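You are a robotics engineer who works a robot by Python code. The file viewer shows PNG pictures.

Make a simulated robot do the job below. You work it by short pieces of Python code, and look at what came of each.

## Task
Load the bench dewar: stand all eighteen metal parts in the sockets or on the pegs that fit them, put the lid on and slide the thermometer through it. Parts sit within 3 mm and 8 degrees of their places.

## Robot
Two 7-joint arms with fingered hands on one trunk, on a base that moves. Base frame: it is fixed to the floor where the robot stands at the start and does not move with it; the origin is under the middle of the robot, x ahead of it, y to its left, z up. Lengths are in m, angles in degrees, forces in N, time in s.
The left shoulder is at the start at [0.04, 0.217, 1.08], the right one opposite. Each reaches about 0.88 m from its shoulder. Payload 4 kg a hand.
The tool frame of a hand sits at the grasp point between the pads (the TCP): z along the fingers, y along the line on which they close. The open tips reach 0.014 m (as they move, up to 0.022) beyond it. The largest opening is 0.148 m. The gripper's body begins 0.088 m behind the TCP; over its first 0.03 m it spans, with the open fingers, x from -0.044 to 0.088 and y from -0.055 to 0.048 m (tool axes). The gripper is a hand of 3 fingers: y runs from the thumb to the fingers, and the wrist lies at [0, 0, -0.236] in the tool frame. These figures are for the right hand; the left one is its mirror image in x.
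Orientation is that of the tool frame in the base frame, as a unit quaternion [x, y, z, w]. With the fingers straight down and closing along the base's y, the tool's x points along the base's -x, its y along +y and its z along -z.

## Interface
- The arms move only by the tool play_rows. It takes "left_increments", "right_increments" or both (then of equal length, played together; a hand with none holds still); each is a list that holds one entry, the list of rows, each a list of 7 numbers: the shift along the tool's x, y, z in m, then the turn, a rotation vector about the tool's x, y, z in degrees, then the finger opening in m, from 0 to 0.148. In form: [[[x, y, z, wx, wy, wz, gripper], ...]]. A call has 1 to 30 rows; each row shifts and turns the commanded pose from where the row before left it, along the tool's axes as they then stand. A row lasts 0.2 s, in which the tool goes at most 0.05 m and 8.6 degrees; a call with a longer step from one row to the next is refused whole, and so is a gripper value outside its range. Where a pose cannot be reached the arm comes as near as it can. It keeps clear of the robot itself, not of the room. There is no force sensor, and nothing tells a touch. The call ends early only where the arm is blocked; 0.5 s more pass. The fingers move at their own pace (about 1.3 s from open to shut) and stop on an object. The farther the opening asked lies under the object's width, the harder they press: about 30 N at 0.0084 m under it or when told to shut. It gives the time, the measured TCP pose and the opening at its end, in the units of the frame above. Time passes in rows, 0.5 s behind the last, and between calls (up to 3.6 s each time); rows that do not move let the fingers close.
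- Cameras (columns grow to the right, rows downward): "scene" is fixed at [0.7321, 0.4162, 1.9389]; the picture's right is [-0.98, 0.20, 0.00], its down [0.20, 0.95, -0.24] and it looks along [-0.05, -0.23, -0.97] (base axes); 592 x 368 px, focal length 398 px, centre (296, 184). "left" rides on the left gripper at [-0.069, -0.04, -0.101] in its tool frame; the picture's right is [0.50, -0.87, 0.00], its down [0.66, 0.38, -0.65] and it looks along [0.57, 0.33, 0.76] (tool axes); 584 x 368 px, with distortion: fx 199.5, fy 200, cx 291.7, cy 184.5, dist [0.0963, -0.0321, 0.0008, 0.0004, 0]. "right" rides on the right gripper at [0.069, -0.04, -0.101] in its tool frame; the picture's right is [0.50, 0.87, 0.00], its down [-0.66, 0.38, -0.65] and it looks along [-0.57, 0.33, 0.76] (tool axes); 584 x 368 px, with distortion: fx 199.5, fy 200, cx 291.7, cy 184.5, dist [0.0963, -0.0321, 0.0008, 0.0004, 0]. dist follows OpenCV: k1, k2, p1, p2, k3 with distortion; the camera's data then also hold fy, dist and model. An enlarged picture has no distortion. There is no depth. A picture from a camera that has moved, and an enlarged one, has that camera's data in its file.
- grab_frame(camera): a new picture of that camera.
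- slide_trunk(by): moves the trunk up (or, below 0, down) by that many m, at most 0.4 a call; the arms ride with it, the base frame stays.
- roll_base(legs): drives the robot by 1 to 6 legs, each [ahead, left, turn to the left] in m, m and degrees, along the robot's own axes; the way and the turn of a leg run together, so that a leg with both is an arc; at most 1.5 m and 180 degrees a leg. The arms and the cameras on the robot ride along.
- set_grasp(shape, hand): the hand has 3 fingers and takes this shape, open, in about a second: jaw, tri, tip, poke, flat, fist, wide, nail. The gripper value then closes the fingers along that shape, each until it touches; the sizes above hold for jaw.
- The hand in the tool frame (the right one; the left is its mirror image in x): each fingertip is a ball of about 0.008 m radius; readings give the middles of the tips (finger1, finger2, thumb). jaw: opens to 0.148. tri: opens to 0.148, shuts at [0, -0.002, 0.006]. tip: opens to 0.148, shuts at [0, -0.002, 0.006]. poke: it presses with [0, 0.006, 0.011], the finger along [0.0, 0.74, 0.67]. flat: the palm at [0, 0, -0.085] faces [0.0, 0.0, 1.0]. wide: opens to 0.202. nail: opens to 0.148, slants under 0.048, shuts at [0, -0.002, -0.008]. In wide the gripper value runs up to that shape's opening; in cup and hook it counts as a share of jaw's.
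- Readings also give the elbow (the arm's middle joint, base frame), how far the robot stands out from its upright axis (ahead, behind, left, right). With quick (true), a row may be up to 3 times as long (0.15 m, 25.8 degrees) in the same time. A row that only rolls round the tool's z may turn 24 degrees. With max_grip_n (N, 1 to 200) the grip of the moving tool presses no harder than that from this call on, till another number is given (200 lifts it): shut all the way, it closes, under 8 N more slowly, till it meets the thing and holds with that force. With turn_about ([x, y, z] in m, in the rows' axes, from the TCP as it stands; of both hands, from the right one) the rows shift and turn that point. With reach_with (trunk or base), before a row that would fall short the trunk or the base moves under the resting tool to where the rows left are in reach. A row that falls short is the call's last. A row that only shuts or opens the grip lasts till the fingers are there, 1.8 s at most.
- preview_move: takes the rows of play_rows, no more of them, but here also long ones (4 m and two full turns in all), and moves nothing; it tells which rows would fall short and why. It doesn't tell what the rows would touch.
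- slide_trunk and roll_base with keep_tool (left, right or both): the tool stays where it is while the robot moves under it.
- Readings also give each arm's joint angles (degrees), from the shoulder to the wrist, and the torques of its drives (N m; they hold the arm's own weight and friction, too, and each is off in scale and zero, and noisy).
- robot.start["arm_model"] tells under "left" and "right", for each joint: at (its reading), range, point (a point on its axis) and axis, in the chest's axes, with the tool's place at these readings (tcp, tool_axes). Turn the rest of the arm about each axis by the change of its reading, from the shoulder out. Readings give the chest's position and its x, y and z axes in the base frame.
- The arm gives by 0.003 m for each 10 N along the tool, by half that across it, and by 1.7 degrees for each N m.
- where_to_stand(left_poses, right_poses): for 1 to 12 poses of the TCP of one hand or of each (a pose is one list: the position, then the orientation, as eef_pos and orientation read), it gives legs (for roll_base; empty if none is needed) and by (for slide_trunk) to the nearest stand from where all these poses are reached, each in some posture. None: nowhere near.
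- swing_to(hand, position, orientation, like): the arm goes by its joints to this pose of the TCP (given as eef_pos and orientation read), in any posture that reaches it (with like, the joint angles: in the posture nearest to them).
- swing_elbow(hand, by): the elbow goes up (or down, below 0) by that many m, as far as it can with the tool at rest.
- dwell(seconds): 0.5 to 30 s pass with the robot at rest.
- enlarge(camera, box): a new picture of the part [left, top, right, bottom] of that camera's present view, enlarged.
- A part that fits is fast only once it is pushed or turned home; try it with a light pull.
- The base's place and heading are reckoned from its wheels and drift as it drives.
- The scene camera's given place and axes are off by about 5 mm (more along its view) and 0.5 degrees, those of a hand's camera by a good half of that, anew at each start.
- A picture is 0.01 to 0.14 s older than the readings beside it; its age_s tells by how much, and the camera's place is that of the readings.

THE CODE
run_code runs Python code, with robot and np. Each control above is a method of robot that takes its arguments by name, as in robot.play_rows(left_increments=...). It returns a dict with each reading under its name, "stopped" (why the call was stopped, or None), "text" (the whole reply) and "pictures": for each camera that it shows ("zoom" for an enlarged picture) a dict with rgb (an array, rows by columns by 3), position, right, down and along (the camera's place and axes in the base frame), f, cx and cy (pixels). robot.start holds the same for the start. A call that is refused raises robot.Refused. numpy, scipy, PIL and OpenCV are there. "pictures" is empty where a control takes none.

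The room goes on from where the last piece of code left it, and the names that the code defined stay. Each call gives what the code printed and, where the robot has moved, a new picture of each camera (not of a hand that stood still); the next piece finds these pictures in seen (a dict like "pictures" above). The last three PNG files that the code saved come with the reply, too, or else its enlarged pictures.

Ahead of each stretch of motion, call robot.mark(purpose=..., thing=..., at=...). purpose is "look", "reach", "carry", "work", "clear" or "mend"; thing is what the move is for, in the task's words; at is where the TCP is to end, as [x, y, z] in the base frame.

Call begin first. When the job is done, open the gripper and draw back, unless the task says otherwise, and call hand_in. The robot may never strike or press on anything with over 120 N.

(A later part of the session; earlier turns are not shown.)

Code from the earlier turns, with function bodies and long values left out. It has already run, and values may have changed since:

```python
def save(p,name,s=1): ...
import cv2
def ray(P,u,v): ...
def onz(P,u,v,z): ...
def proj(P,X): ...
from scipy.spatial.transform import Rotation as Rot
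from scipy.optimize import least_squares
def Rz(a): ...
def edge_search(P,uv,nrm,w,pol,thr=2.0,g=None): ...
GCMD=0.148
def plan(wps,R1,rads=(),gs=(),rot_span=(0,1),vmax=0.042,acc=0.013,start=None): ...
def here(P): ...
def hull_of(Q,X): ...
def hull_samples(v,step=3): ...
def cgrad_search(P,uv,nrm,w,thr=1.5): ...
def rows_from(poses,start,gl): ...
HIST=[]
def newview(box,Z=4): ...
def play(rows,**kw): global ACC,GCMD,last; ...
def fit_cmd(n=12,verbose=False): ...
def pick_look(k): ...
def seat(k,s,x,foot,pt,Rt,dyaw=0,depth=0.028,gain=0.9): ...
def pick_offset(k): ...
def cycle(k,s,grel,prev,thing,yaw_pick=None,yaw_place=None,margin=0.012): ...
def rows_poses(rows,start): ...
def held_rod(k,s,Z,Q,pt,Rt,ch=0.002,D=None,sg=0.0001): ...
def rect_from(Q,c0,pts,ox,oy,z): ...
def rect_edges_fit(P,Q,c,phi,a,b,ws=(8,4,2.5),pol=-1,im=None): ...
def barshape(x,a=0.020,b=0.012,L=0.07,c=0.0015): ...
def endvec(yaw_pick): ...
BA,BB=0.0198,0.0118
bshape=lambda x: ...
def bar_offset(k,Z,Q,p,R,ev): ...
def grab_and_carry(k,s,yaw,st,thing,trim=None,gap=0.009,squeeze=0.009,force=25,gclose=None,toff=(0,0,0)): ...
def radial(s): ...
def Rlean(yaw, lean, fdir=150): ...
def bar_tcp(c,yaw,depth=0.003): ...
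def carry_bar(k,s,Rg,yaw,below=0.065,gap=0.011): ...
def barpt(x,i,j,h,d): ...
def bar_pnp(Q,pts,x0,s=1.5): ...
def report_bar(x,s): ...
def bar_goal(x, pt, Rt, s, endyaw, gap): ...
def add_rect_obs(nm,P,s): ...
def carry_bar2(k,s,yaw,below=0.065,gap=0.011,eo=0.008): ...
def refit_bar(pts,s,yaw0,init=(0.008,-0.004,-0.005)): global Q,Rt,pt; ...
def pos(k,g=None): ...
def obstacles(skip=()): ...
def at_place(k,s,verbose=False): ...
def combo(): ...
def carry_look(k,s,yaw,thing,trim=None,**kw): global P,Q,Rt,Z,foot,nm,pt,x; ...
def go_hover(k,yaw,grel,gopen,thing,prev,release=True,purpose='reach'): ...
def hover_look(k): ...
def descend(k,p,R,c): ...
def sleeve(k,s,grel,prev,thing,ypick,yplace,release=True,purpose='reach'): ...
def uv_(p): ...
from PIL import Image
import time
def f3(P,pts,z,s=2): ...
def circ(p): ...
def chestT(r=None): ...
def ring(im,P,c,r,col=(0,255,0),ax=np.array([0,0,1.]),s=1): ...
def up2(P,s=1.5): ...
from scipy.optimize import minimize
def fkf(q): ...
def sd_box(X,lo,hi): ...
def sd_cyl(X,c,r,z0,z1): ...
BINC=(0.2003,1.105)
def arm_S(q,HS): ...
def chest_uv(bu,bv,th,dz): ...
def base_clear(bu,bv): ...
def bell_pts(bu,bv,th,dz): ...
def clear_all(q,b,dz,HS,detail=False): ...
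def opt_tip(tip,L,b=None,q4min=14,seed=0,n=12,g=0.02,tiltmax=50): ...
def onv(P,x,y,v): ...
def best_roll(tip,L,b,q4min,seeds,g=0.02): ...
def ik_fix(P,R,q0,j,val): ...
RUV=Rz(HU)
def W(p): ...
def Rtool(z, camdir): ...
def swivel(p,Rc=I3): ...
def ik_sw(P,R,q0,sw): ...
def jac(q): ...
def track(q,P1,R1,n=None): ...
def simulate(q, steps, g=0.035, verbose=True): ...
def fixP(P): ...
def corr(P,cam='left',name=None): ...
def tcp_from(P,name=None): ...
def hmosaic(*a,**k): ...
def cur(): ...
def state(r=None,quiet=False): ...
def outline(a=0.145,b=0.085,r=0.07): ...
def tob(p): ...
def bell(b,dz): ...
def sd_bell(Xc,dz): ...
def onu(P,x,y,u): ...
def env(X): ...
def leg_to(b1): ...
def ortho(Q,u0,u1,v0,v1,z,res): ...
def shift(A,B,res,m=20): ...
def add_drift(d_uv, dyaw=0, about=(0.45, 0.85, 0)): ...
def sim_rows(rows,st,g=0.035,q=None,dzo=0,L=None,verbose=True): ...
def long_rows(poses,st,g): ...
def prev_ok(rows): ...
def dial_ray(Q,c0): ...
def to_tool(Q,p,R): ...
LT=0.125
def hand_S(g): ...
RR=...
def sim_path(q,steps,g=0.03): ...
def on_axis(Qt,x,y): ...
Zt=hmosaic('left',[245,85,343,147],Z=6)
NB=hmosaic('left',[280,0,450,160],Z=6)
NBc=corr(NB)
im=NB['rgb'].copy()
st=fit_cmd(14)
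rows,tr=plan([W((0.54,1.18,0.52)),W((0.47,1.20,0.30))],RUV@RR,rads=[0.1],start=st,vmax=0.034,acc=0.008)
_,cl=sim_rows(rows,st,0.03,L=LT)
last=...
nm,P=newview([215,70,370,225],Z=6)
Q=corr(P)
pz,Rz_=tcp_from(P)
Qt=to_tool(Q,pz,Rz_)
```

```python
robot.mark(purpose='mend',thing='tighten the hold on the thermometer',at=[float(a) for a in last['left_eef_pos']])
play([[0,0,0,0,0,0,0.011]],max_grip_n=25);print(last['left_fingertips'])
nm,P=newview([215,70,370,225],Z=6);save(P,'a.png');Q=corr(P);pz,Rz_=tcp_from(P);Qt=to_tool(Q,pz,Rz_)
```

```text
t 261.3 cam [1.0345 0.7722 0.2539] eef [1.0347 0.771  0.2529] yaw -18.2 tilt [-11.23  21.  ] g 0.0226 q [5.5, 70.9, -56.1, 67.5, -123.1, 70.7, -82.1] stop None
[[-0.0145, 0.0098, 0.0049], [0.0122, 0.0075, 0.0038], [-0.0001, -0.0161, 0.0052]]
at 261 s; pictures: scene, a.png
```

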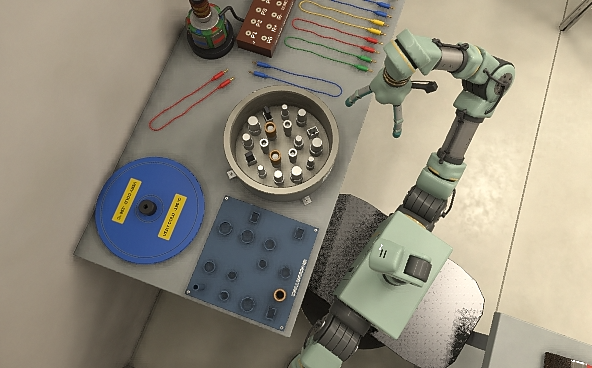

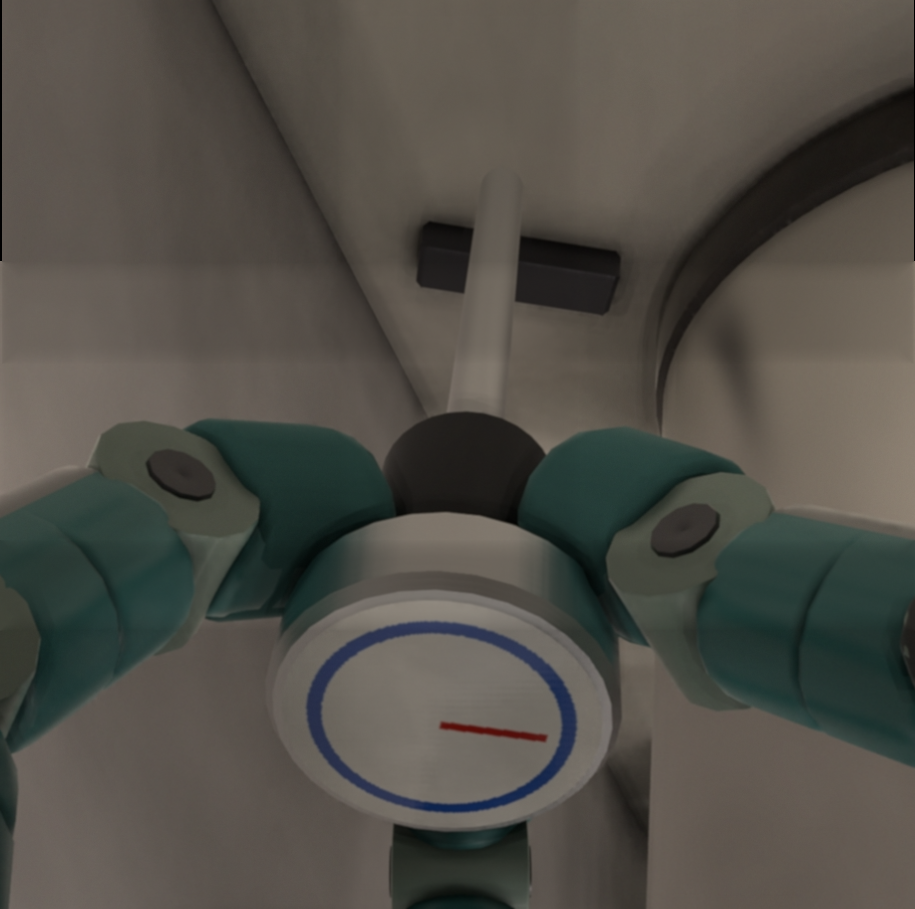

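```python
def dial_px(P):
    r=P['rgb'].astype(int);m=((r[...,2]-r[...,0])>25)&((r[...,2]-r[...,1])>20);m[:int(m.shape[0]*0.55)]=0
    n,lab,stt,_=cv2.connectedComponentsWithStats(m.astype(np.uint8));k=1+stt[1:,4].argmax();return np.argwhere(lab==k)[:,::-1].astype(float)
def therm_pose(P,Qt,tip,LEN_=0.142):
    E=dial_px(P);F=np.array(last['left_fingertips']).mean(0);o=np.array(Qt['position']);dT=ray(Qt,*tip)[1]
    D=np.array([ray(Qt,*e)[1] for e in E[::8]])
    def f(x,rep=False):
        c=x[:3];T=o+dT*x[3];ax=(T-c)/np.linalg.norm(T-c);X=o+D*(((c-o)@ax)/(D@ax))[:,None];rr=np.linalg.norm(X-c,axis=1)
        g=c+ax*((F-c)@ax)-F
        if rep: print('ring r %.5f sd %.5f'%(rr.mean(),rr.std()),'axis off fingers',np.round(g*1000,1))
        return np.r_[(rr-rr.mean())/0.0004/np.sqrt(len(rr))*8,(rr.mean()-0.0131)/0.0003,(np.linalg.norm(T-c)-LEN_)/0.0005,g[:2]/0.0007]
    s=least_squares(f,[0,0,-0.015,0.24],x_scale=0.001);f(s.x,True);return s.x[:3],o+dT*s.x[3]
cD,TIPT=therm_pose(P,Qt,(502,183));print('dial',cD,'tip',TIPT,'tilt',np.degrees(np.arctan2(np.linalg.norm((TIPT-cD)[:2]),(TIPT-cD)[2])))
print('tip now',uv_(pz+Rz_@TIPT))
im=P['rgb'].copy()
def bar_corners(x):
    e1=np.array([np.cos(x[2]),np.sin(x[2]),0]);e2=np.array([-e1[1],e1[0],0]);c=np.array([x[0],x[1],x[3] if len(x)>3 else 0])
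    return np.array([c+e1*i*0.035+e2*j*0.0099+[0,0,z] for i in(-1,1) for j in(-1,1) for z in(0,0.0118)])
BAR=np.array([0.2818,1.2662,np.radians(67.6),0])
for x,y in proj(Q,bar_corners(BAR)@RUV.T): cv2.circle(im,(int(x),int(y)),1,(255,0,0),-1)
Image.fromarray(im[180:360,380:680]).resize((1200,720),Image.LANCZOS).save('a.png')
```

```text
ring r 0.01295 sd 0.00036 axis off fingers [-0.4 -0.  -0. ]
dial [-0.0011  0.0018 -0.0132] tip [-0.0014 -0.0098  0.1284] tilt 4.68948180597252
tip now [0.4292 1.2194 0.1339]
at 261 s; pictures: a.png
```

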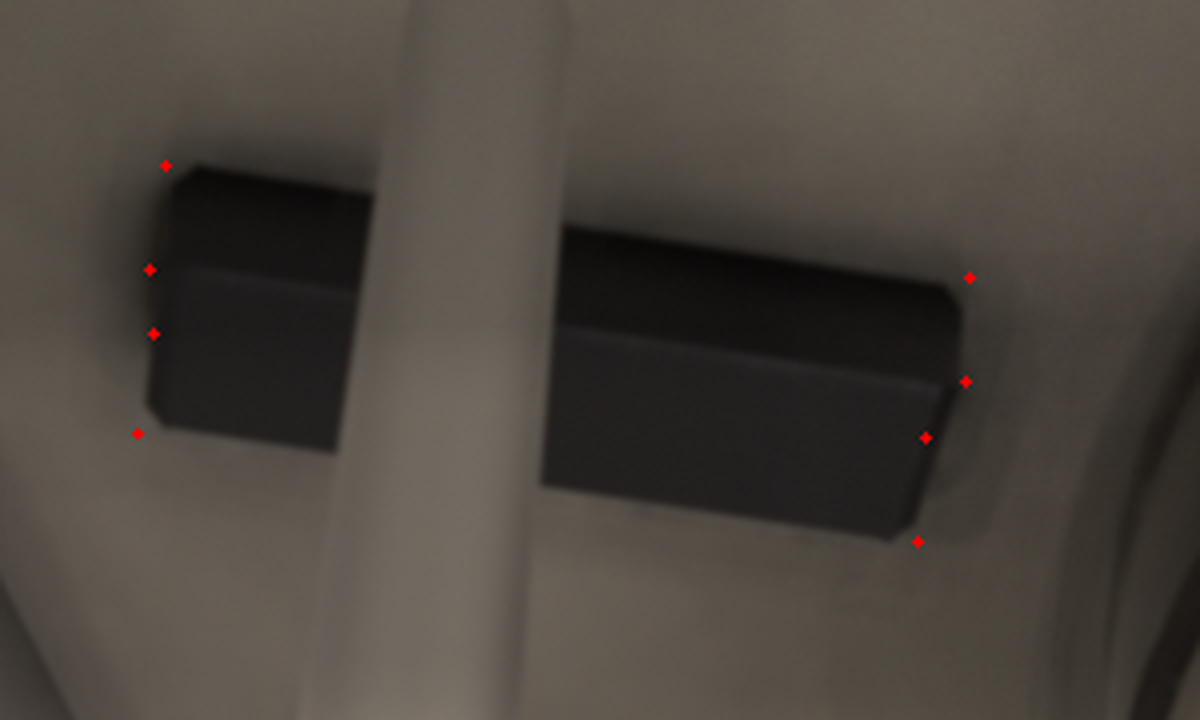

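```python
q,bb,dz=state();HS3=hand_S(0.024)
def pose_for(tip,R): return np.array(tip)-R@TIPT,R
def evalR(tip,R,q0):
    p,_=pose_for(tip,R);c,Rc=chest_uv(*bb,dz);o=track(q0,Rc.T@(p-c),Rc.T@R,n=6);qq=o[-1][0]
    cl=clear_all(qq,bb,dz,HS3)[0];pp=fkf(qq)[2]
    c2=c+Rc@pp[1];wr=p-R[:,2]*0.236
    return cl.min(),np.linalg.norm(wr-c2),qq,o[-1][1]
def stem_target(bar,s,gap,R,z=0.005):
    e1=np.array([np.cos(bar[2]),np.sin(bar[2]),0]);n=np.array([e1[1],-e1[0],0]);ax=R@(TIPT-cD);ax/=np.linalg.norm(ax)
    a=np.array([bar[0],bar[1],0.0118])+e1*s-n*(0.0099+0.0032+gap);return a+ax*(z-0.0118)/ax[2]
def best_R(tipf,q0,R0,dmax=0.638,wreg=0.0):
    def f(x):
        R=Rot.from_rotvec(x).as_matrix()@R0;cl,d,qq,e=evalR(tipf(R),R,q0)
        return -min(cl,0.04)+max(0,d-dmax)*8+e*3+wreg*np.linalg.norm(x)
    s=minimize(f,np.zeros(3),method='Nelder-Mead',options=dict(initial_simplex=np.r_[np.zeros((1,3)),np.diag([0.06,0.06,0.3])],xatol=0.003,fatol=1e-4,maxfev=150))
    return Rot.from_rotvec(s.x).as_matrix()@R0
Rnow=RUV.T@cur()[1];t0=time.time();cands=[]
for roll in (0,-120,120):
  for dmax in (0.637,0.641):
    R=best_R(lambda R:stem_target(BAR,0.003,0.004,R),q,Rnow@Rz(roll),dmax);tp=stem_target(BAR,0.003,0.004,R);cl,d,qq,e=evalR(tp,R,q)
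    print(roll,dmax,'cl %.4f d %.4f'%(cl,d),np.round(qq),'sw %.0f'%swivel(fkf(qq)[2]),R[:,2],'cam %.0f'%np.degrees(np.arctan2(*(R@[-0.069,-0.04,0])[1::-1])),tp,clear_all(qq,bb,dz,HS3,True));cands.append(R)
print(time.time()-t0)
```

```text
base [  0.1651   0.6246 -16.5011] chest [0.1641 0.6284 0.8313] travel [-0.001, 0.504] q [   5.5   70.9  -56.1   67.5 -123.1   70.7  -82.1] sw 52 stop None
  tcp [0.4732 1.2007 0.2529] elbow [0.387 1.14  0.69 ] {'top': (0.041, 1)} {'pedal': 0.027, 'leg': 0.035, 't2': 0.038}
0 0.637 cl 0.0251 d 0.6370 [  -6.   48.  -54.   30. -113.   47.  -98.] sw 36 [-0.3894  0.266  -0.8818] cam -17 [0.2643 1.2769 0.005 ] {'bin': (0.025, 11), 'top': (0.048, 0), 'wall': (0.042, 52)}
0 0.641 cl 0.0284 d 0.6410 [  -5.   47.  -52.   25. -109.   48. -105.] sw 38 [-0.391   0.2377 -0.8892] cam -16 [0.2643 1.2767 0.005 ] {'bin': (0.028, 22), 'top': (0.048, 0), 'wall': (0.037, 52)}
-120 0.637 cl 0.0120 d 0.6370 [ -13.   40.   -6.   30. -150.   61.   22.] sw 80 [-0.3899  0.2142 -0.8956] cam 114 [0.2645 1.2776 0.005 ] {'bin': (0.012, 10), 'tab': (0.069, 9), 'top': (0.048, 0), 'wall': (0.013, 62)}
-120 0.641 cl 0.0154 d 0.6410 [  -8.   40.  -15.   25. -149.   61.   11.] sw 76 [-0.4346  0.2561 -0.8634] cam 98 [0.2642 1.2779 0.005 ] {'bin': (0.015, 10), 'top': (0.048, 0), 'wall': (0.015, 62)}
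120 0.637 cl -0.0107 d 0.6370 [   3.   50.  -85.   32.  -92.   38. -171.] sw 12 [-0.3781  0.2789 -0.8827] cam -135 [0.2635 1.2779 0.005 ] {'bin': (-0.011, 62), 'top': (0.048, 0), 'rail': (0.077, 1), 'leg': (0.077, 1), 'wall': (0.042, 37)}
120 0.641 cl 0.0003 d 0.6410 [  -0.   52.  -79.   32.  -85.   36. -171.] sw 14 [-0.369   0.226  -0.9015] cam -137 [0.2637 1.2774 0.005 ] {'bin': (0.0, 62), 'top': (0.048, 0), 'wall': (0.032, 37)}
37.223450899124146
at 261 s; pictures: none, as the robot has not moved
```

```python
R1=cands[0];tp=stem_target(BAR,0.003,0.004,R1)
st=fit_cmd(14);pA=pose_for((0.335,1.268,0.055),R1)[0];pB=pose_for(tp+[0,0,0.019],R1)[0]
rows,tr=plan([W(pA),W(pB)],RUV@R1,rads=[0.05],rot_span=(0,0.7),start=st,vmax=0.02,acc=0.004)
_,cl=sim_rows(rows,st,0.024);print(len(rows),cl)
def tiplook(box=[215,60,370,225]):
    global P,Q,pz,Rz_,Qt
    P=hmosaic('left',box,Z=6);Q=corr(P);pz,Rz_=tcp_from(P);Qt=to_tool(Q,pz,Rz_);im=P['rgb'].copy()
    for x,y in proj(Q,bar_corners(BAR)@RUV.T): cv2.circle(im,(int(x),int(y)),2,(255,0,0),-1)
    x,y=proj(Qt,TIPT)[0];cv2.circle(im,(int(x),int(y)),2,(0,255,0),-1);x,y=proj(Qt,cD)[0];cv2.circle(im,(int(x),int(y)),2,(0,255,0),-1)
    Image.fromarray(im).save('a.png');st=fit_cmd(14)
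    print('tip cam',np.round(uv_(pz+Rz_@TIPT),4),'tip cmd',np.round(uv_(st[0]+st[1]@TIPT),4),'px',proj(Qt,TIPT)[0],last['left_fingertips'],last['left_joint torques'])
if prev_ok(rows) and cl>0.02:
    robot.mark(purpose='mend',thing='put the stem behind the fallen bar',at=[float(a) for a in W(pB)])
    play(rows);state();tiplook()
```

```text
sim q [ -10.   54.  -54.   42. -117.   48.  -89.] sw 32 elbow [0.321 1.102 0.601] err 0.0000 {'top': (0.041, 1, 0), 'rail': (0.08, 1, 0), 'leg': (0.08, 1, 0), 'wall': (0.042, 52, 14), 'bin': (0.025, 22, 15)}
16 0.025
t 265.1 cam [0.9226 0.9008 0.1406] eef [0.9211 0.8992 0.1403] yaw -20.0 tilt [-11.09  24.81] g 0.0229 q [-9.7, 55.1, -55.8, 43.3, -116.0, 47.3, -86.6] stop None
base [  0.1651   0.6246 -16.5011] chest [0.1636 0.6285 0.8313] travel [-0.001, 0.504] q [  -9.7   55.1  -55.8   43.3 -116.    47.3  -86.6] sw 30 stop None
  tcp [0.3091 1.2498 0.1403] elbow [0.324 1.103 0.604] {'bin': (0.023, 60), 'top': (0.048, 0), 'wall': (0.043, 52)} {'pedal': 0.027, 'leg': 0.035, 't2': 0.038}
tip cam [0.2616 1.2773 0.0238] tip cmd [0.2628 1.2761 0.0242] px [501.67   238.5951] [[-0.0138, 0.0087, 0.0039], [0.0114, 0.0072, 0.0038], [-0.0005, -0.0164, 0.0044]] [-0.06, 17.03, 1.2, -2.34, -0.09, 0.18, -0.12]
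at 265 s; pictures: scene, left, a.png
```

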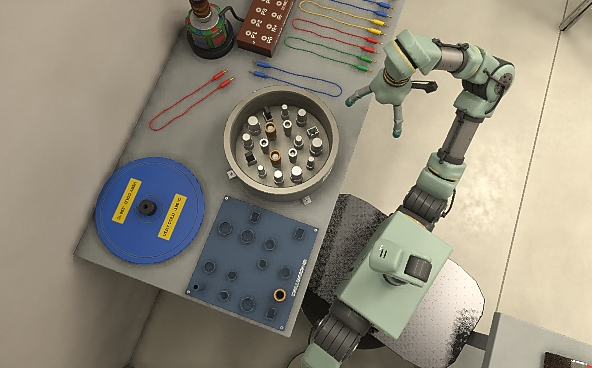

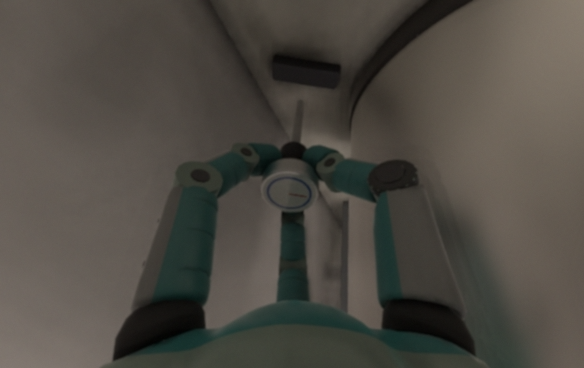

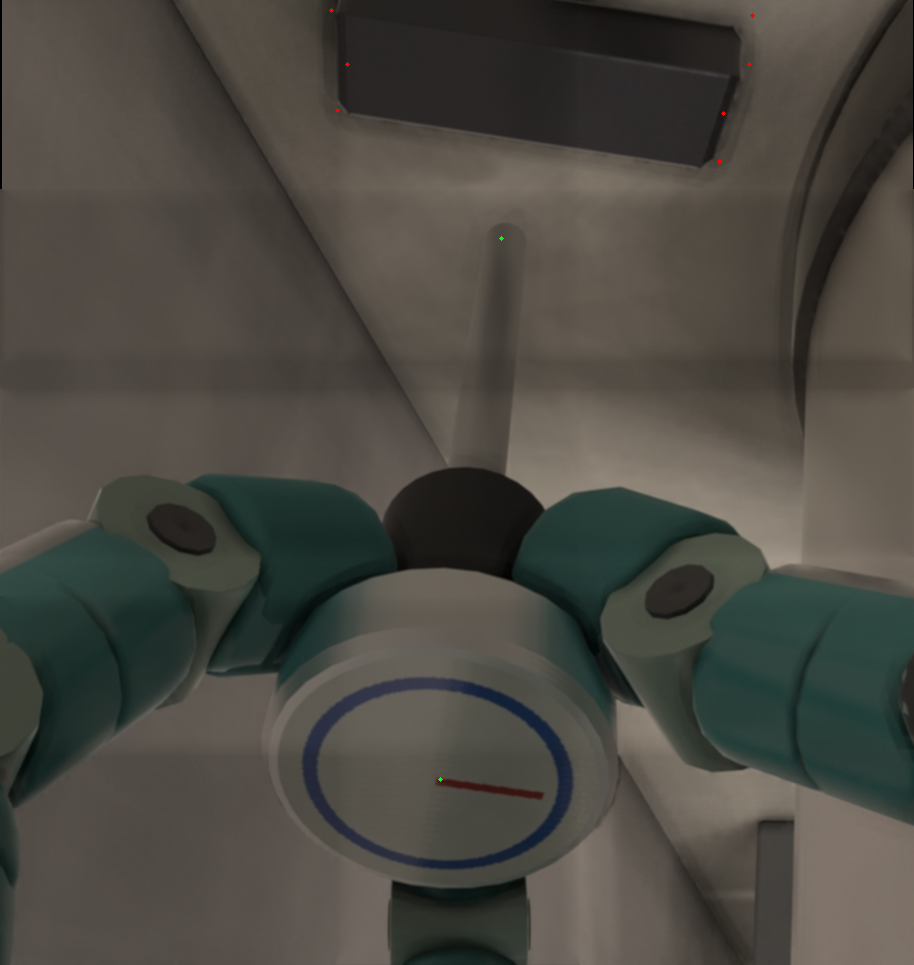

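```python
st=fit_cmd(14);Rc1=RUV.T@st[1];t0_=uv_(st[0]+st[1]@TIPT);nb=np.array([np.sin(BAR[2]),-np.cos(BAR[2]),0])
tl=np.r_[t0_[:2],0.0055]
r1,_=plan([st[0]+W(tl-t0_)],st[1],start=st,vmax=0.008,acc=0.003);s1=(st[0]+W(tl-t0_),st[1])
d=Rz(-4)@nb*0.036
r2,_=plan([s1[0]+W(d)],st[1],start=s1,vmax=0.006,acc=0.003)
rows=r1+r2;_,cl=sim_rows(rows,st,0.024);print(len(rows),cl)
if prev_ok(rows) and cl>0.018:
    robot.mark(purpose='mend',thing='draw the fallen bar out from behind the bin',at=[float(a) for a in s1[0]+W(d)])
    play(rows);state();tiplook([215,50,370,225])
```

```text
sim q [  -1.   49.  -57.   31. -116.   51.  -95.] sw 40 elbow [0.343 1.069 0.572] err 0.0000 {'bin': (0.024, 22, 0), 'top': (0.048, 0, 0), 'wall': (0.043, 52, 0)}
13 0.024
t 268.0 cam [0.9437 0.8694 0.123 ] eef [0.9416 0.8695 0.1231] yaw -19.9 tilt [-11.1   24.85] g 0.0229 q [-1.8, 49.4, -57.5, 32.6, -115.6, 50.7, -93.5] stop None
base [  0.1651   0.6246 -16.5011] chest [0.1638 0.6284 0.8313] travel [-0.001, 0.504] q [  -1.8   49.4  -57.5   32.6 -115.6   50.7  -93.5] sw 39 stop None
  tcp [0.3422 1.2353 0.1231] elbow [0.347 1.072 0.572] {'bin': (0.035, 37), 'top': (0.048, 0), 'wall': (0.059, 52)} {'pedal': 0.027, 'leg': 0.035, 't2': 0.038}
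tip cam [0.296  1.2618 0.0063] tip cmd [0.295  1.2606 0.0058] px [501.5013 293.7114] [[-0.0142, 0.0077, 0.0036], [0.0114, 0.0072, 0.0038], [-0.0005, -0.0164, 0.0044]] [2.3, 16.03, 0.54, -2.74, -0.32, 0.21, -0.15]
at 268 s; pictures: scene, left, a.png
```

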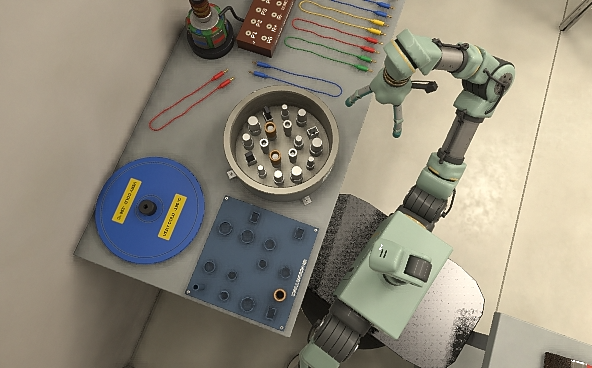

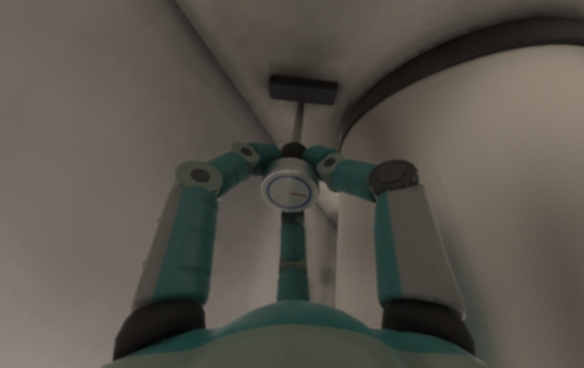

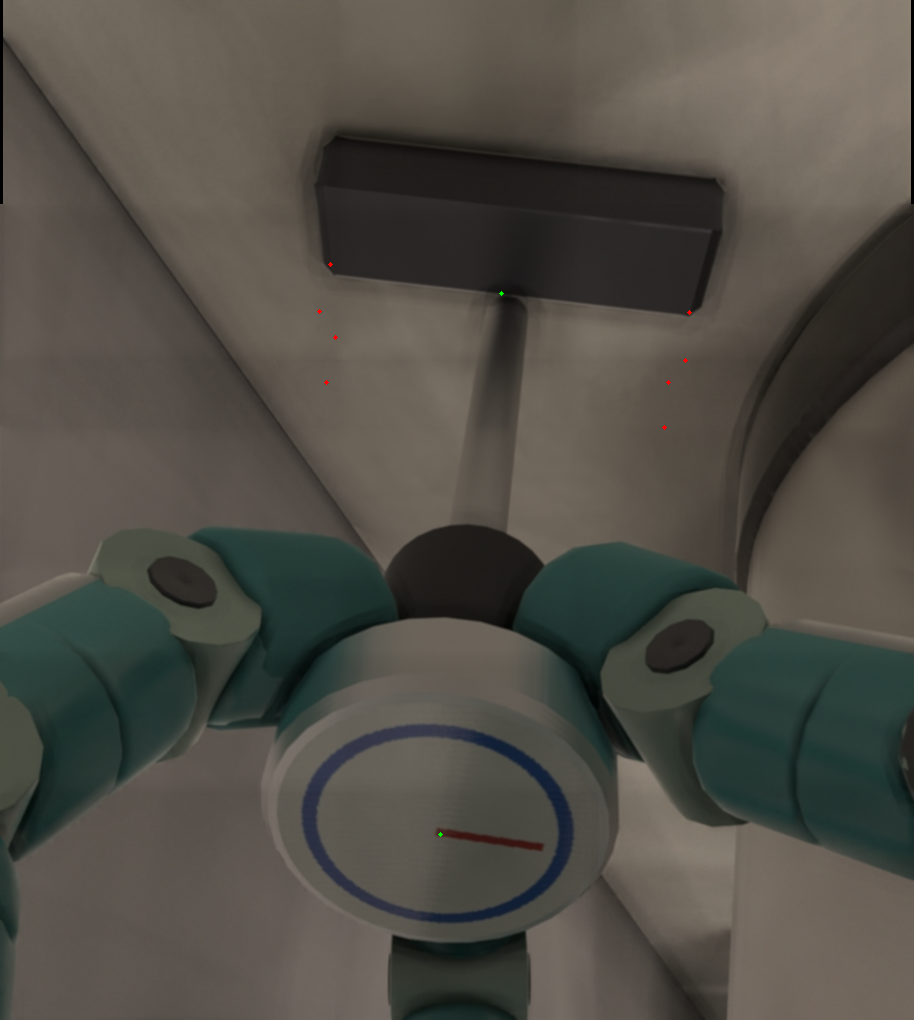

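```python
print(BA,BB)
def bar_solid(x,ch=0.0015):
    e1=np.array([np.cos(x[2]),np.sin(x[2]),0]);e2=np.array([-e1[1],e1[0],0]);c=np.array([x[0],x[1],0.0059+(x[3] if len(x)>3 else 0)]);e3=np.array([0,0,1.])
    return np.array([c+e1*i*l+e2*j*(0.0099-d)+e3*k*(0.0059-d) for i in(-1,1) for j in(-1,1) for k in(-1,1) for l,d in((0.035,ch),(0.035-ch,0))])@RUV.T
def find_bar(P,Q,x0,freez=False,show='a.png'):
    g=cv2.GaussianBlur(P['rgb'].astype(np.float32).mean(2),(0,0),1.5);c=proj(Q,W((x0[0],x0[1],0.008)))[0]
    yy,xx=np.mgrid[:g.shape[0],:g.shape[1]];sc=P['f']/np.linalg.norm(W((x0[0],x0[1],0))-Q['position'])
    near=np.hypot(xx-c[0],yy-c[1])<0.06*sc;lo=np.percentile(g[near],6);hi=np.percentile(g[near],65);m=((g<lo+0.38*(hi-lo))&near).astype(np.uint8)
    m=cv2.morphologyEx(m,cv2.MORPH_OPEN,np.ones((int(0.007*sc),)*2,np.uint8));n,lab,stt,ce=cv2.connectedComponentsWithStats(m)
    k=1+np.argmin([np.linalg.norm(ce[i]-c)+(1e4 if stt[i,4]<0.0005*sc*sc else 0) for i in range(1,n)])
    X=np.array([uv_(onz(Q,x,y,0.007))[:2] for y,x in np.argwhere(lab==k)[::40]]);w,v=np.linalg.eigh(np.cov(X.T));a=np.arctan2(v[1,1],v[0,1]);a=x0[2]+(a-x0[2]+np.pi/2)%np.pi-np.pi/2
    x=np.r_[X.mean(0),a,0]
    for w in (14,7,4):
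        v,eq=hull_of(Q,bar_solid(x));uv,nn=hull_samples(v);e,ok,_=edge_search(P,uv,nn,w,1,1.5);e=e[ok]
        def f(y):
            _,eq=hull_of(Q,bar_solid(y));return np.r_[(e@eq[:,:2].T+eq[:,2]).max(1),y[3]/(0.002 if freez else 1e-5)]
        s=least_squares(f,x,loss='cauchy',f_scale=1.5,x_scale=[0.001,0.001,0.02,0.001]);x=s.x
    if show:
        im=P['rgb'].copy();im=np.clip(im*1.5,0,255).astype(np.uint8);v,_=hull_of(Q,bar_solid(x));cv2.polylines(im,[v.round().astype(np.int32)],True,(255,255,0),1)
        for pp in (TIPT,cD): a_,b_=proj(Qt,pp)[0];cv2.circle(im,(int(a_),int(b_)),2,(0,255,0),-1)
        Image.fromarray(im).save(show)
    print('bar',np.round(x[:2],4),'ang %.1f'%np.degrees(x[2]),'dz %.4f'%x[3],'med %.2f'%np.median(np.abs(s.fun)),len(e));return x
find_bar(P,Q,BAR+[0.025,-0.012,0,0],True,None);BAR=find_bar(P,Q,BAR+[0.025,-0.012,0,0])
cD,TIPT=therm_pose(P,Qt,(508,312));print(cD,TIPT)
def contact(bar,p=None,R=None):
    p,R=(pz,Rz_) if p is None else (p,R)
    t=uv_(p+R@TIPT);ax=RUV.T@R@(TIPT-cD);a=t+ax*(0.0118-t[2])/ax[2];e1=np.array([np.cos(bar[2]),np.sin(bar[2])]);n=np.array([e1[1],-e1[0]])
    return a,(a[:2]-bar[:2])@n,(a[:2]-bar[:2])@e1,t[2]
print(contact(BAR))
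```

```text
0.0198 0.0118
bar [0.3067 1.2557] ang 69.0 dz -0.0034 med 0.62 346
bar [0.3067 1.2557] ang 69.0 dz -0.0034 med 0.62 346
ring r 0.01295 sd 0.00027 axis off fingers [-0.7  0.8  0.1]
[-0.0023  0.0016 -0.0138] [ 0.002  -0.0093  0.1277]
(array([0.2948, 1.2604, 0.0118]), np.float64(-0.012776917409563942), np.float64(0.0001065368391778387), np.float64(0.008124186842971864))
at 268 s; pictures: a.png
```

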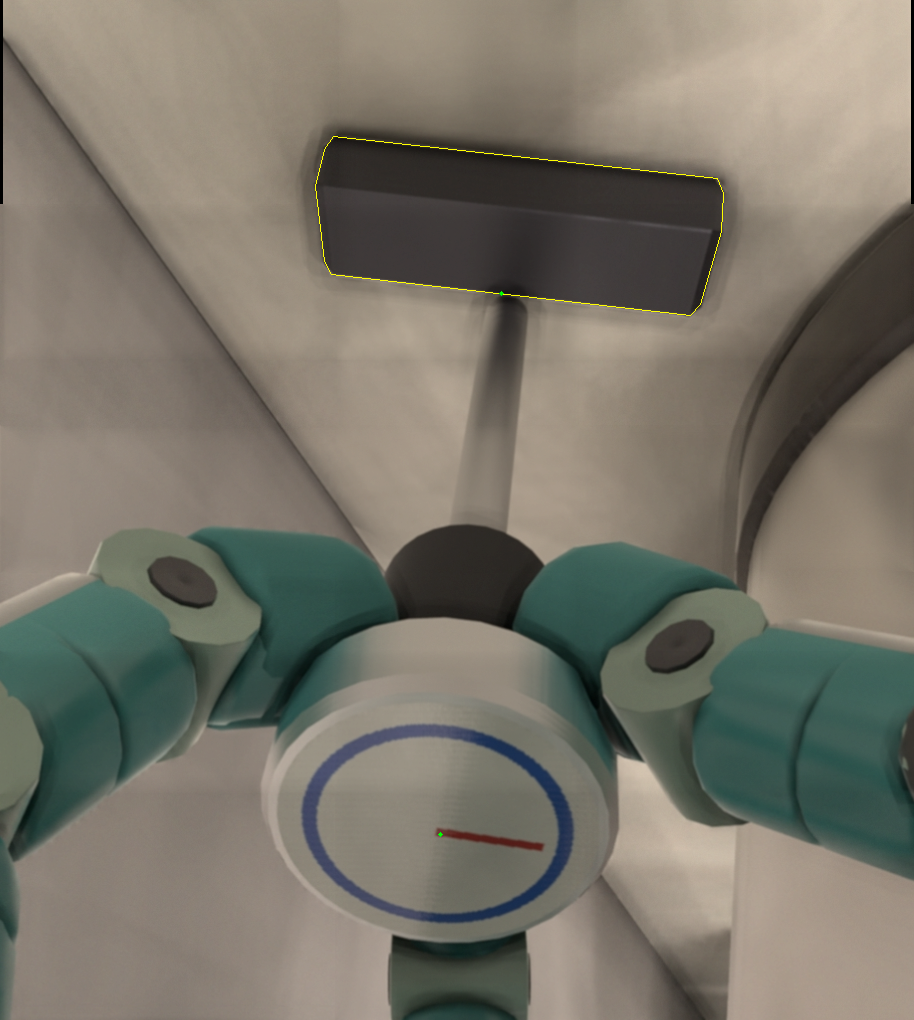

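```python
Rc1=RUV.T@fit_cmd(14)[1];V0=1.26
def Rsched(v):
    z=np.array([np.interp(v,[1.0,1.1,1.2,1.26],[0.0,-0.12,-0.28,Rc1[0,2]]),np.interp(v,[1.0,1.1,1.2,1.26],[0.03,0.10,0.2,Rc1[1,2]]),0]);z[2]=-np.sqrt(1-z@z)
    a=np.cross(Rc1[:,2],z);return Rot.from_rotvec(a/max(np.linalg.norm(a),1e-9)*np.arcsin(np.linalg.norm(a))).as_matrix()@Rc1
def push_rows(bar,turn,length,c2,zt=0.005,step=0.008,smax=0.008):
    # bar's middle runs on an arc; the stem bears at the offset that makes it turn so
    st=fit_cmd(14);kap=np.radians(turn)/length;s_=float(np.clip(-kap*c2,-smax,smax))
    a0,n0,s0,z0=contact(bar);err=np.r_[a0[:2]-contact(bar,*st)[0][:2],0]
    def tcp(a):
        R=Rsched(a[1]);ax=R@(TIPT-cD);t=np.r_[a[:2],0.0118]+ax*(zt-0.0118)/ax[2];return W(t-R@TIPT-err),RUV@R
    def cp(c,th,s,gap=0):
        e1=np.array([np.cos(th),np.sin(th)]);n=np.array([e1[1],-e1[0]]);return c+e1*s+n*(n0-gap)
    c=bar[:2].copy();th=bar[2];poses=[]
    if abs(s_-s0)>0.0012: poses+=[tcp(cp(c,th,s0+(s_-s0)*f,g)) for f,g in ((0.2,0.002),(1,0.002),(1,0.0005))]
    else: s_=s0
    N=int(np.ceil(length/step))+2;w=np.minimum(np.minimum(np.arange(1,N+1),np.arange(N,0,-1)),3.0);w=w/w.sum()*length
    for ds in w:
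        th2=th+kap*ds/2;c=c+np.array([np.sin(th2),-np.cos(th2)])*ds;th+=kap*ds;poses.append(tcp(cp(c,th,s_)))
    print('s',round(s0,4),'->',round(s_,4),'expect bar',np.round(c,4),'%.1f'%np.degrees(th))
    return rows_from(poses,st,[GCMD]*len(poses)),st,np.r_[c,th,0],poses[-1]
def do_push(turn,length,c2,**k):
    global BAR
    rows,st,ex,pe=push_rows(BAR,turn,length,c2,**k);_,cl=sim_rows(rows,st,0.024);print(len(rows),cl)
    if prev_ok(rows) and cl>0.02:
        robot.mark(purpose='mend',thing='draw the fallen bar out from behind the bin',at=[float(a) for a in pe[0]])
        play(rows);state();tiplook([215,40,370,225]);BAR=find_bar(P,Q,ex);print('contact',contact(BAR))
do_push(-24,0.075,0.03**2)
```

```text
s 0.0001 -> 0.005 expect bar [0.3692 1.2152] 45.0
sim q [   4.   50.  -58.   34. -117.   53.  -94.] sw 48 elbow [0.366 1.066 0.578] err 0.0000 {'bin': (0.036, 37, 0), 'top': (0.048, 0, 0), 'wall': (0.053, 52, 1), 'leg': (0.076, 1, 7), 'rail': (0.077, 1, 6)}
15 0.036
t 271.5 cam [0.9798 0.8128 0.1226] eef [0.9798 0.8129 0.1227] yaw -20.2 tilt [-8.99 21.38] g 0.0223 q [3.4, 50.5, -58.7, 36.2, -117.0, 52.1, -91.4] stop None
base [  0.1651   0.6246 -16.5011] chest [0.1639 0.6283 0.8313] travel [-0.001, 0.504] q [   3.4   50.5  -58.7   36.2 -117.    52.1  -91.4] sw 46 stop None
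  tcp [0.4045 1.2073 0.1227] elbow [0.367 1.073 0.582] {'bin': (0.065, 37), 'top': (0.048, 0), 'rail': (0.077, 1), 'leg': (0.077, 1)} {'pedal': 0.027, 'leg': 0.035, 't2': 0.038}
tip cam [0.3619 1.2279 0.0036] tip cmd [0.3608 1.2278 0.0047] px [508.     366.6687] [[-0.0137, 0.0083, 0.0038], [0.0114, 0.0072, 0.0038], [-0.0005, -0.0164, 0.0044]] [2.7, 16.8, 1.29, -1.62, -0.25, 0.31, 0.0]
bar [0.3605 1.211 ] ang 9.8 dz -0.0000 med 1.02 251
contact (array([0.3649, 1.2265, 0.0118]), np.float64(-0.014540314842837583), np.float64(0.006993692671246256), np.float64(0.0036146304786443123))
at 271 s; pictures: scene, left, a.png
```

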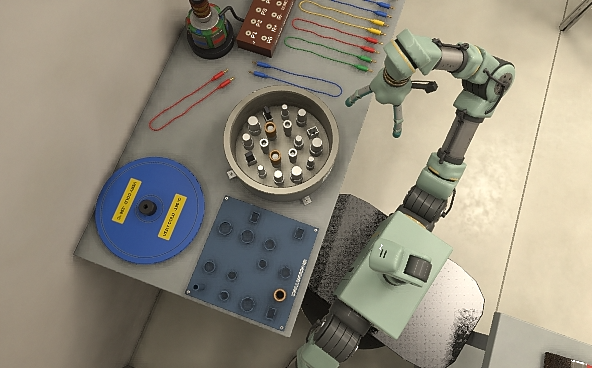

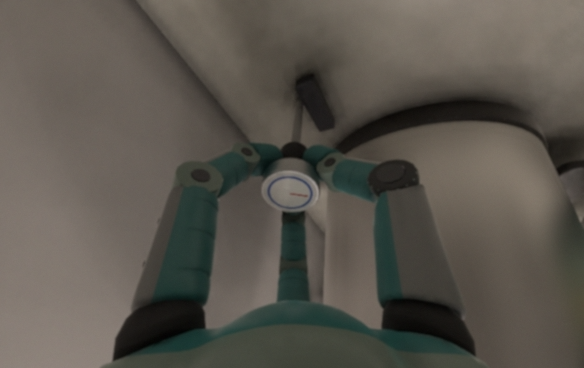

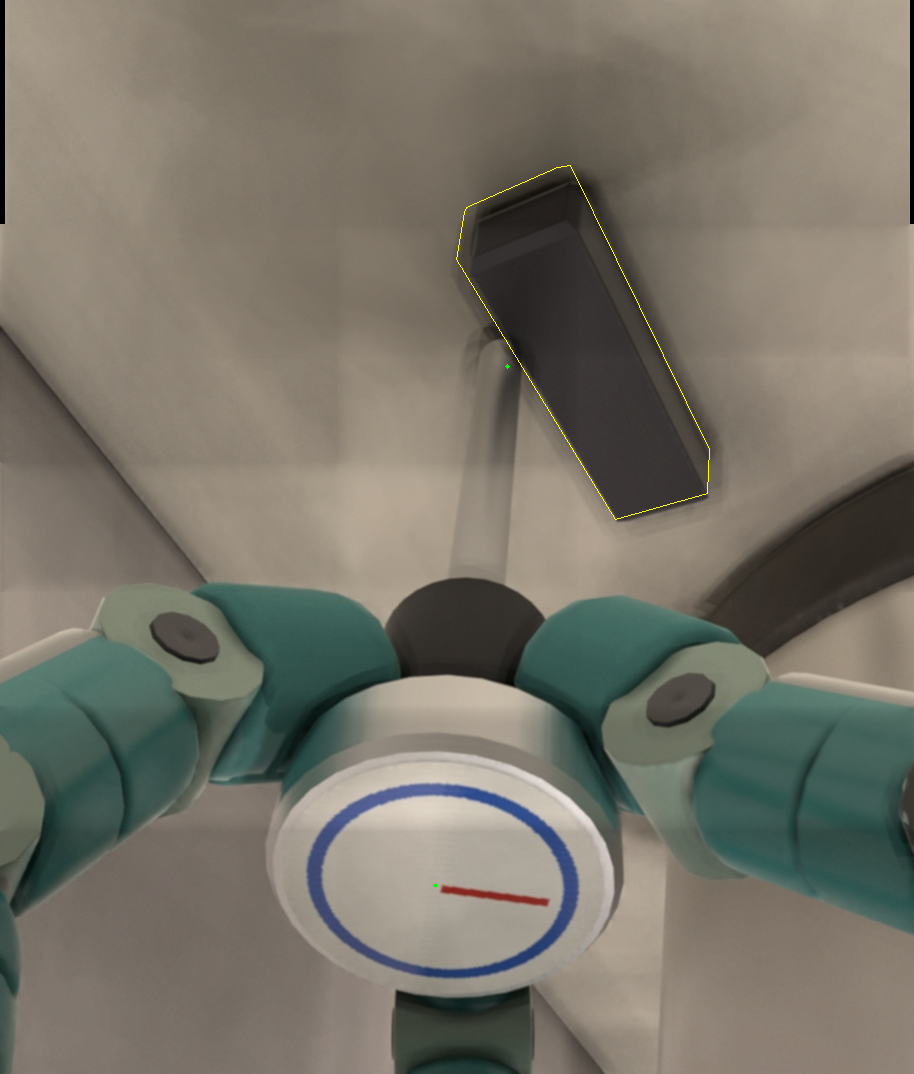

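```python
def bar_from_px(Q,pts,x0):
    # pts: list of ((x,y),(l,w,z)) in the bar's own axes
    def f(x):
        e1=np.array([np.cos(x[2]),np.sin(x[2]),0]);e2=np.array([-e1[1],e1[0],0])
        return np.concatenate([proj(Q,W(np.r_[x[:2],z]+e1*l+e2*w))[0]-p for p,(l,w,z) in pts])
    s=least_squares(f,x0[:3],x_scale=[.001,.001,.02]);print(np.round(s.fun));return np.r_[s.x,0]
BAR=bar_from_px(Q,[((468,278),(0.0335,0.0099,0.0118)),((574,233),(0.0335,-0.0099,0.0118)),((615,516),(-0.0335,0.0099,0.0118)),((703,490),(-0.0335,-0.0099,0.0118))],BAR)
cD,TIPT=therm_pose(P,Qt,(498,355));print(BAR,np.degrees(BAR[2]),TIPT,contact(BAR))
def push_sim(bar,path,c,mu=0.6):
    x=np.array(bar[:3],float)
    for a,b in zip(path[:-1],path[1:]):
        for t in np.linspace(0,1,9)[1:]:
            p=a+(b-a)*t;e1=np.array([np.cos(x[2]),np.sin(x[2])]);n=np.array([e1[1],-e1[0]]);px,py=(p-x[:2])@n,(p-x[:2])@e1
            pen=px+0.0131
            if pen<=0 or abs(py)>0.035: continue
            rx,ry=-0.0099,py;d=(b-a)/8;vp=np.array([pen,d@e1]);M=np.eye(2)+np.outer([-ry,rx],[-ry,rx])/c**2;F=np.linalg.solve(M,vp)
            if abs(F[1])>mu*F[0]: F=np.array([1,mu*np.sign(F[1])]);F*=pen/(M@F)[0]
            x[:2]+=n*F[0]+e1*F[1];x[2]+=(rx*F[1]-ry*F[0])/c**2
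    return x
b0=np.array([0.3067,1.2557,np.radians(69)]);kap=np.radians(-24)/0.075;pth=[];c=b0[:2].copy();th=b0[2]
for i in range(16):
    e1=np.array([np.cos(th),np.sin(th)]);n=np.array([e1[1],-e1[0]]);pth.append(c+e1*0.005-n*0.0131);c=c+n*0.005;th+=kap*0.005
for cc in (0.016,0.018,0.02,0.022,0.025):
    x=push_sim(b0,pth,cc);print(cc,np.round(x[:2],4),round(np.degrees(x[2]),1))
```

```text
[-5. -7. -2. -6.  1. 11.  5. 12.]
ring r 0.01293 sd 0.00036 axis off fingers [-0.6  0.4  0. ]
[0.358  1.2108 0.159  0.    ] 9.112560251153692 [-0.0007 -0.0087  0.128 ] (array([0.3674, 1.2276, 0.0118]), np.float64(-0.015066130918994095), np.float64(0.011943854519873887), np.float64(0.0027984456203209163))
0.016 [0.3499 1.2194] -17.0
0.018 [0.3588 1.2161] -3.9
0.02 [0.3643 1.2156] 9.5
0.022 [0.3666 1.2158] 21.5
0.025 [0.3688 1.2163] 34.1
at 271 s; pictures: none, as the robot has not moved
```

```python
im=np.clip(P['rgb'][140:560,420:760]*1.8,0,255).astype(np.uint8);im=np.array(Image.fromarray(im).resize((340*3,420*3),Image.LANCZOS))
for x,y in proj(Q,bar_solid(BAR)): cv2.circle(im,(int((x-420+0.5)*3),int((y-140+0.5)*3)),3,(255,0,0),-1)
Image.fromarray(im).save('a.png')
```

```text
at 271 s; pictures: a.png
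```

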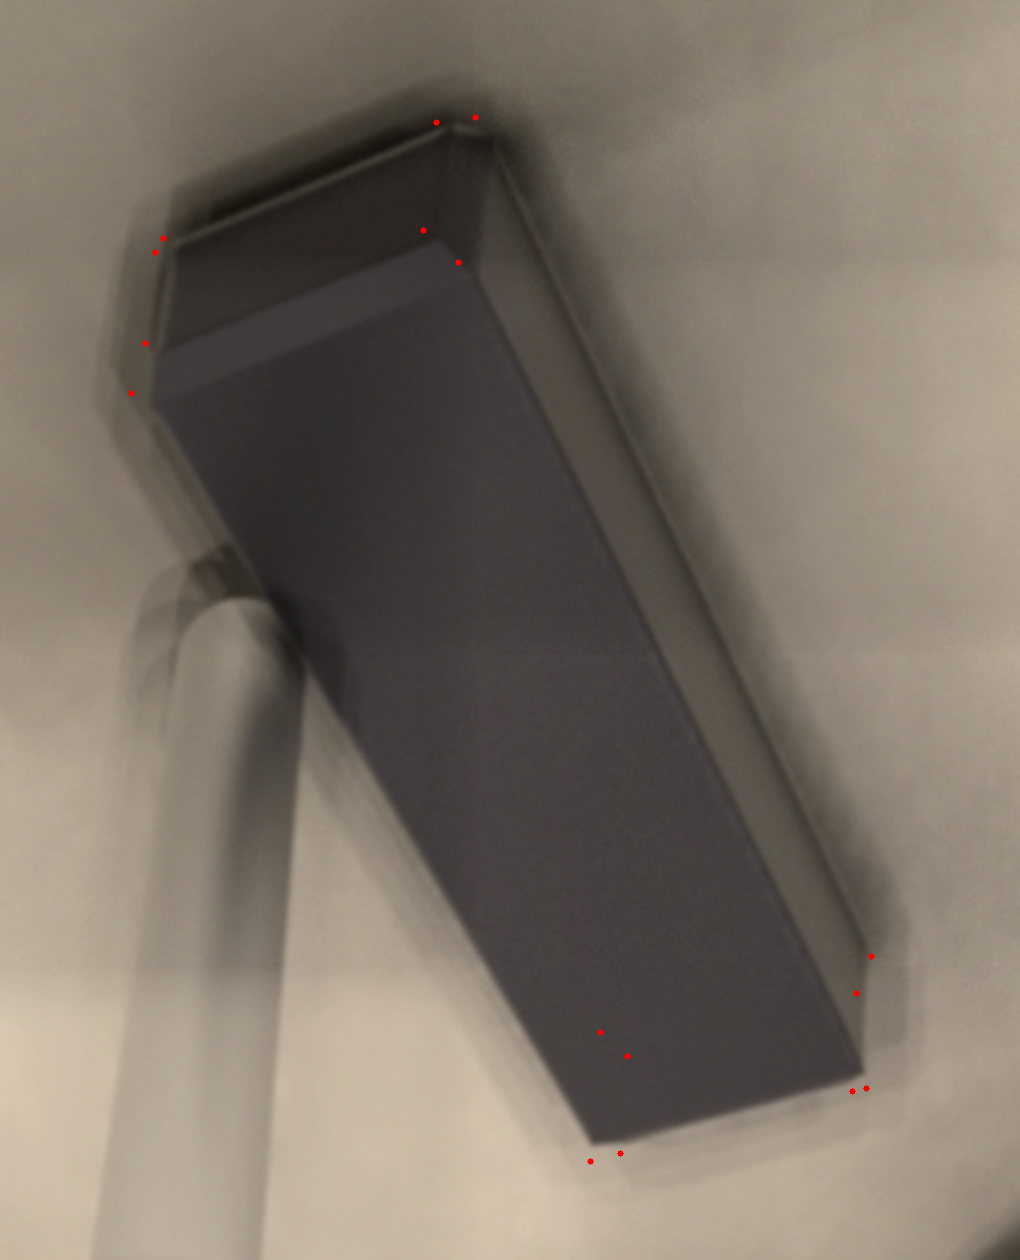

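```python
BAR[:2]+=[0.0003,0.0003]
def find_bar2(P,Q,x0,show='a.png'):
    x=find_bar(P,Q,x0,show=None);best=None
    for w in (10,5,3):
        v,eq=hull_of(Q,bar_solid2(x));uv,nn=hull_samples(v);e,ok=cgrad_search(P,uv,nn,w);e=e[ok]
        def f(y):
            _,eq=hull_of(Q,bar_solid2(y));return np.r_[(e@eq[:,:2].T+eq[:,2]).max(1),y[3]/1e-5]
        s=least_squares(f,x,loss='cauchy',f_scale=1.5,x_scale=[0.001,0.001,0.02,0.001]);x=s.x
    im=np.clip(P['rgb']*1.5,0,255).astype(np.uint8);v,_=hull_of(Q,bar_solid2(x));cv2.polylines(im,[v.round().astype(np.int32)],True,(255,255,0),1)
    for pp in (TIPT,cD): a_,b_=proj(Qt,pp)[0];cv2.circle(im,(int(a_),int(b_)),2,(0,255,0),-1)
    if show: Image.fromarray(im).save(show)
    print('bar2',np.round(x[:2],4),'ang %.1f'%np.degrees(x[2]),'med %.2f'%np.median(np.abs(s.fun)),len(e));return x
def bar_solid2(x,ch=0.002):
    e1=np.array([np.cos(x[2]),np.sin(x[2]),0]);e2=np.array([-e1[1],e1[0],0]);c=np.array([x[0],x[1],0.0058+x[3]]);e3=np.array([0,0,1.])
    return np.array([c+e1*i*l+e2*j*(0.0097-d)+e3*k*(0.0058-d) for i in(-1,1) for j in(-1,1) for k in(-1,1) for l,d in((0.0345,ch),(0.0345-ch,0))])@RUV.T
BAR=find_bar2(P,Q,BAR,None);print(contact(BAR))
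def do_push(turn,length,c2,**k):
    global BAR
    rows,st,ex,pe=push_rows(BAR,turn,length,c2,**k);_,cl=sim_rows(rows,st,0.024);print(len(rows),cl)
    if prev_ok(rows) and cl>0.02:
        robot.mark(purpose='mend',thing='draw the fallen bar out from behind the bin',at=[float(a) for a in pe[0]])
        play(rows);state();tiplook([225,40,380,225]);BAR=find_bar2(P,Q,ex);print('contact',contact(BAR))
do_push(16,0.07,0.02**2,zt=0.0058)
```

```text
bar [0.3589 1.2104] ang 8.2 dz -0.0000 med 0.94 266
bar2 [0.3583 1.2105] ang 9.0 med 0.58 279
(array([0.3674, 1.2276, 0.0118]), np.float64(-0.01546876321606316), np.float64(0.011677127597599151), np.float64(0.0027984456203209163))
s 0.0117 -> -0.0016 expect bar [0.3788 1.1438] 25.0
sim q [  -6.   58.  -57.   63. -127.   44.  -66.] sw 40 elbow [0.338 1.111 0.617] err 0.0000 {'bin': (0.025, 37, 13), 'top': (0.048, 0, 0), 'rail': (0.077, 1, 0), 'leg': (0.076, 1, 0)}
14 0.025
t 274.8 cam [0.9376 0.7677 0.1313] eef [0.9374 0.7674 0.1307] yaw -20.4 tilt [-5.23 13.89] g 0.0225 q [-7.9, 58.1, -54.3, 63.6, -128.8, 44.1, -65.1] stop None
base [  0.1651   0.6246 -16.5011] chest [0.1638 0.6284 0.8315] travel [-0.001, 0.504] q [  -7.9   58.1  -54.3   63.6 -128.8   44.1  -65.1] sw 41 stop None
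  tcp [0.3924 1.1463 0.1307] elbow [0.332 1.114 0.617] {'bin': (0.026, 37), 'top': (0.048, 0)} {'pedal': 0.027, 'leg': 0.035, 't2': 0.038}
tip cam [0.3683 1.1587 0.0059] tip cmd [0.3681 1.1581 0.0058] px [440.0773 354.8405] [[-0.0137, 0.0083, 0.0038], [0.0114, 0.0072, 0.0038], [-0.0005, -0.0164, 0.0044]] [1.41, 16.5, 1.92, 0.35, 0.02, 0.11, -0.08]
bar [0.3586 1.1447] ang -10.0 dz 0.0000 med 1.42 114
bar2 [0.3598 1.1452] ang -11.2 med 1.27 170
contact (array([0.3695, 1.1581, 0.0118]), np.float64(-0.014535829591523296), np.float64(0.007005713649652545), np.float64(0.005906748554070196))
at 275 s; pictures: scene, left, a.png
```

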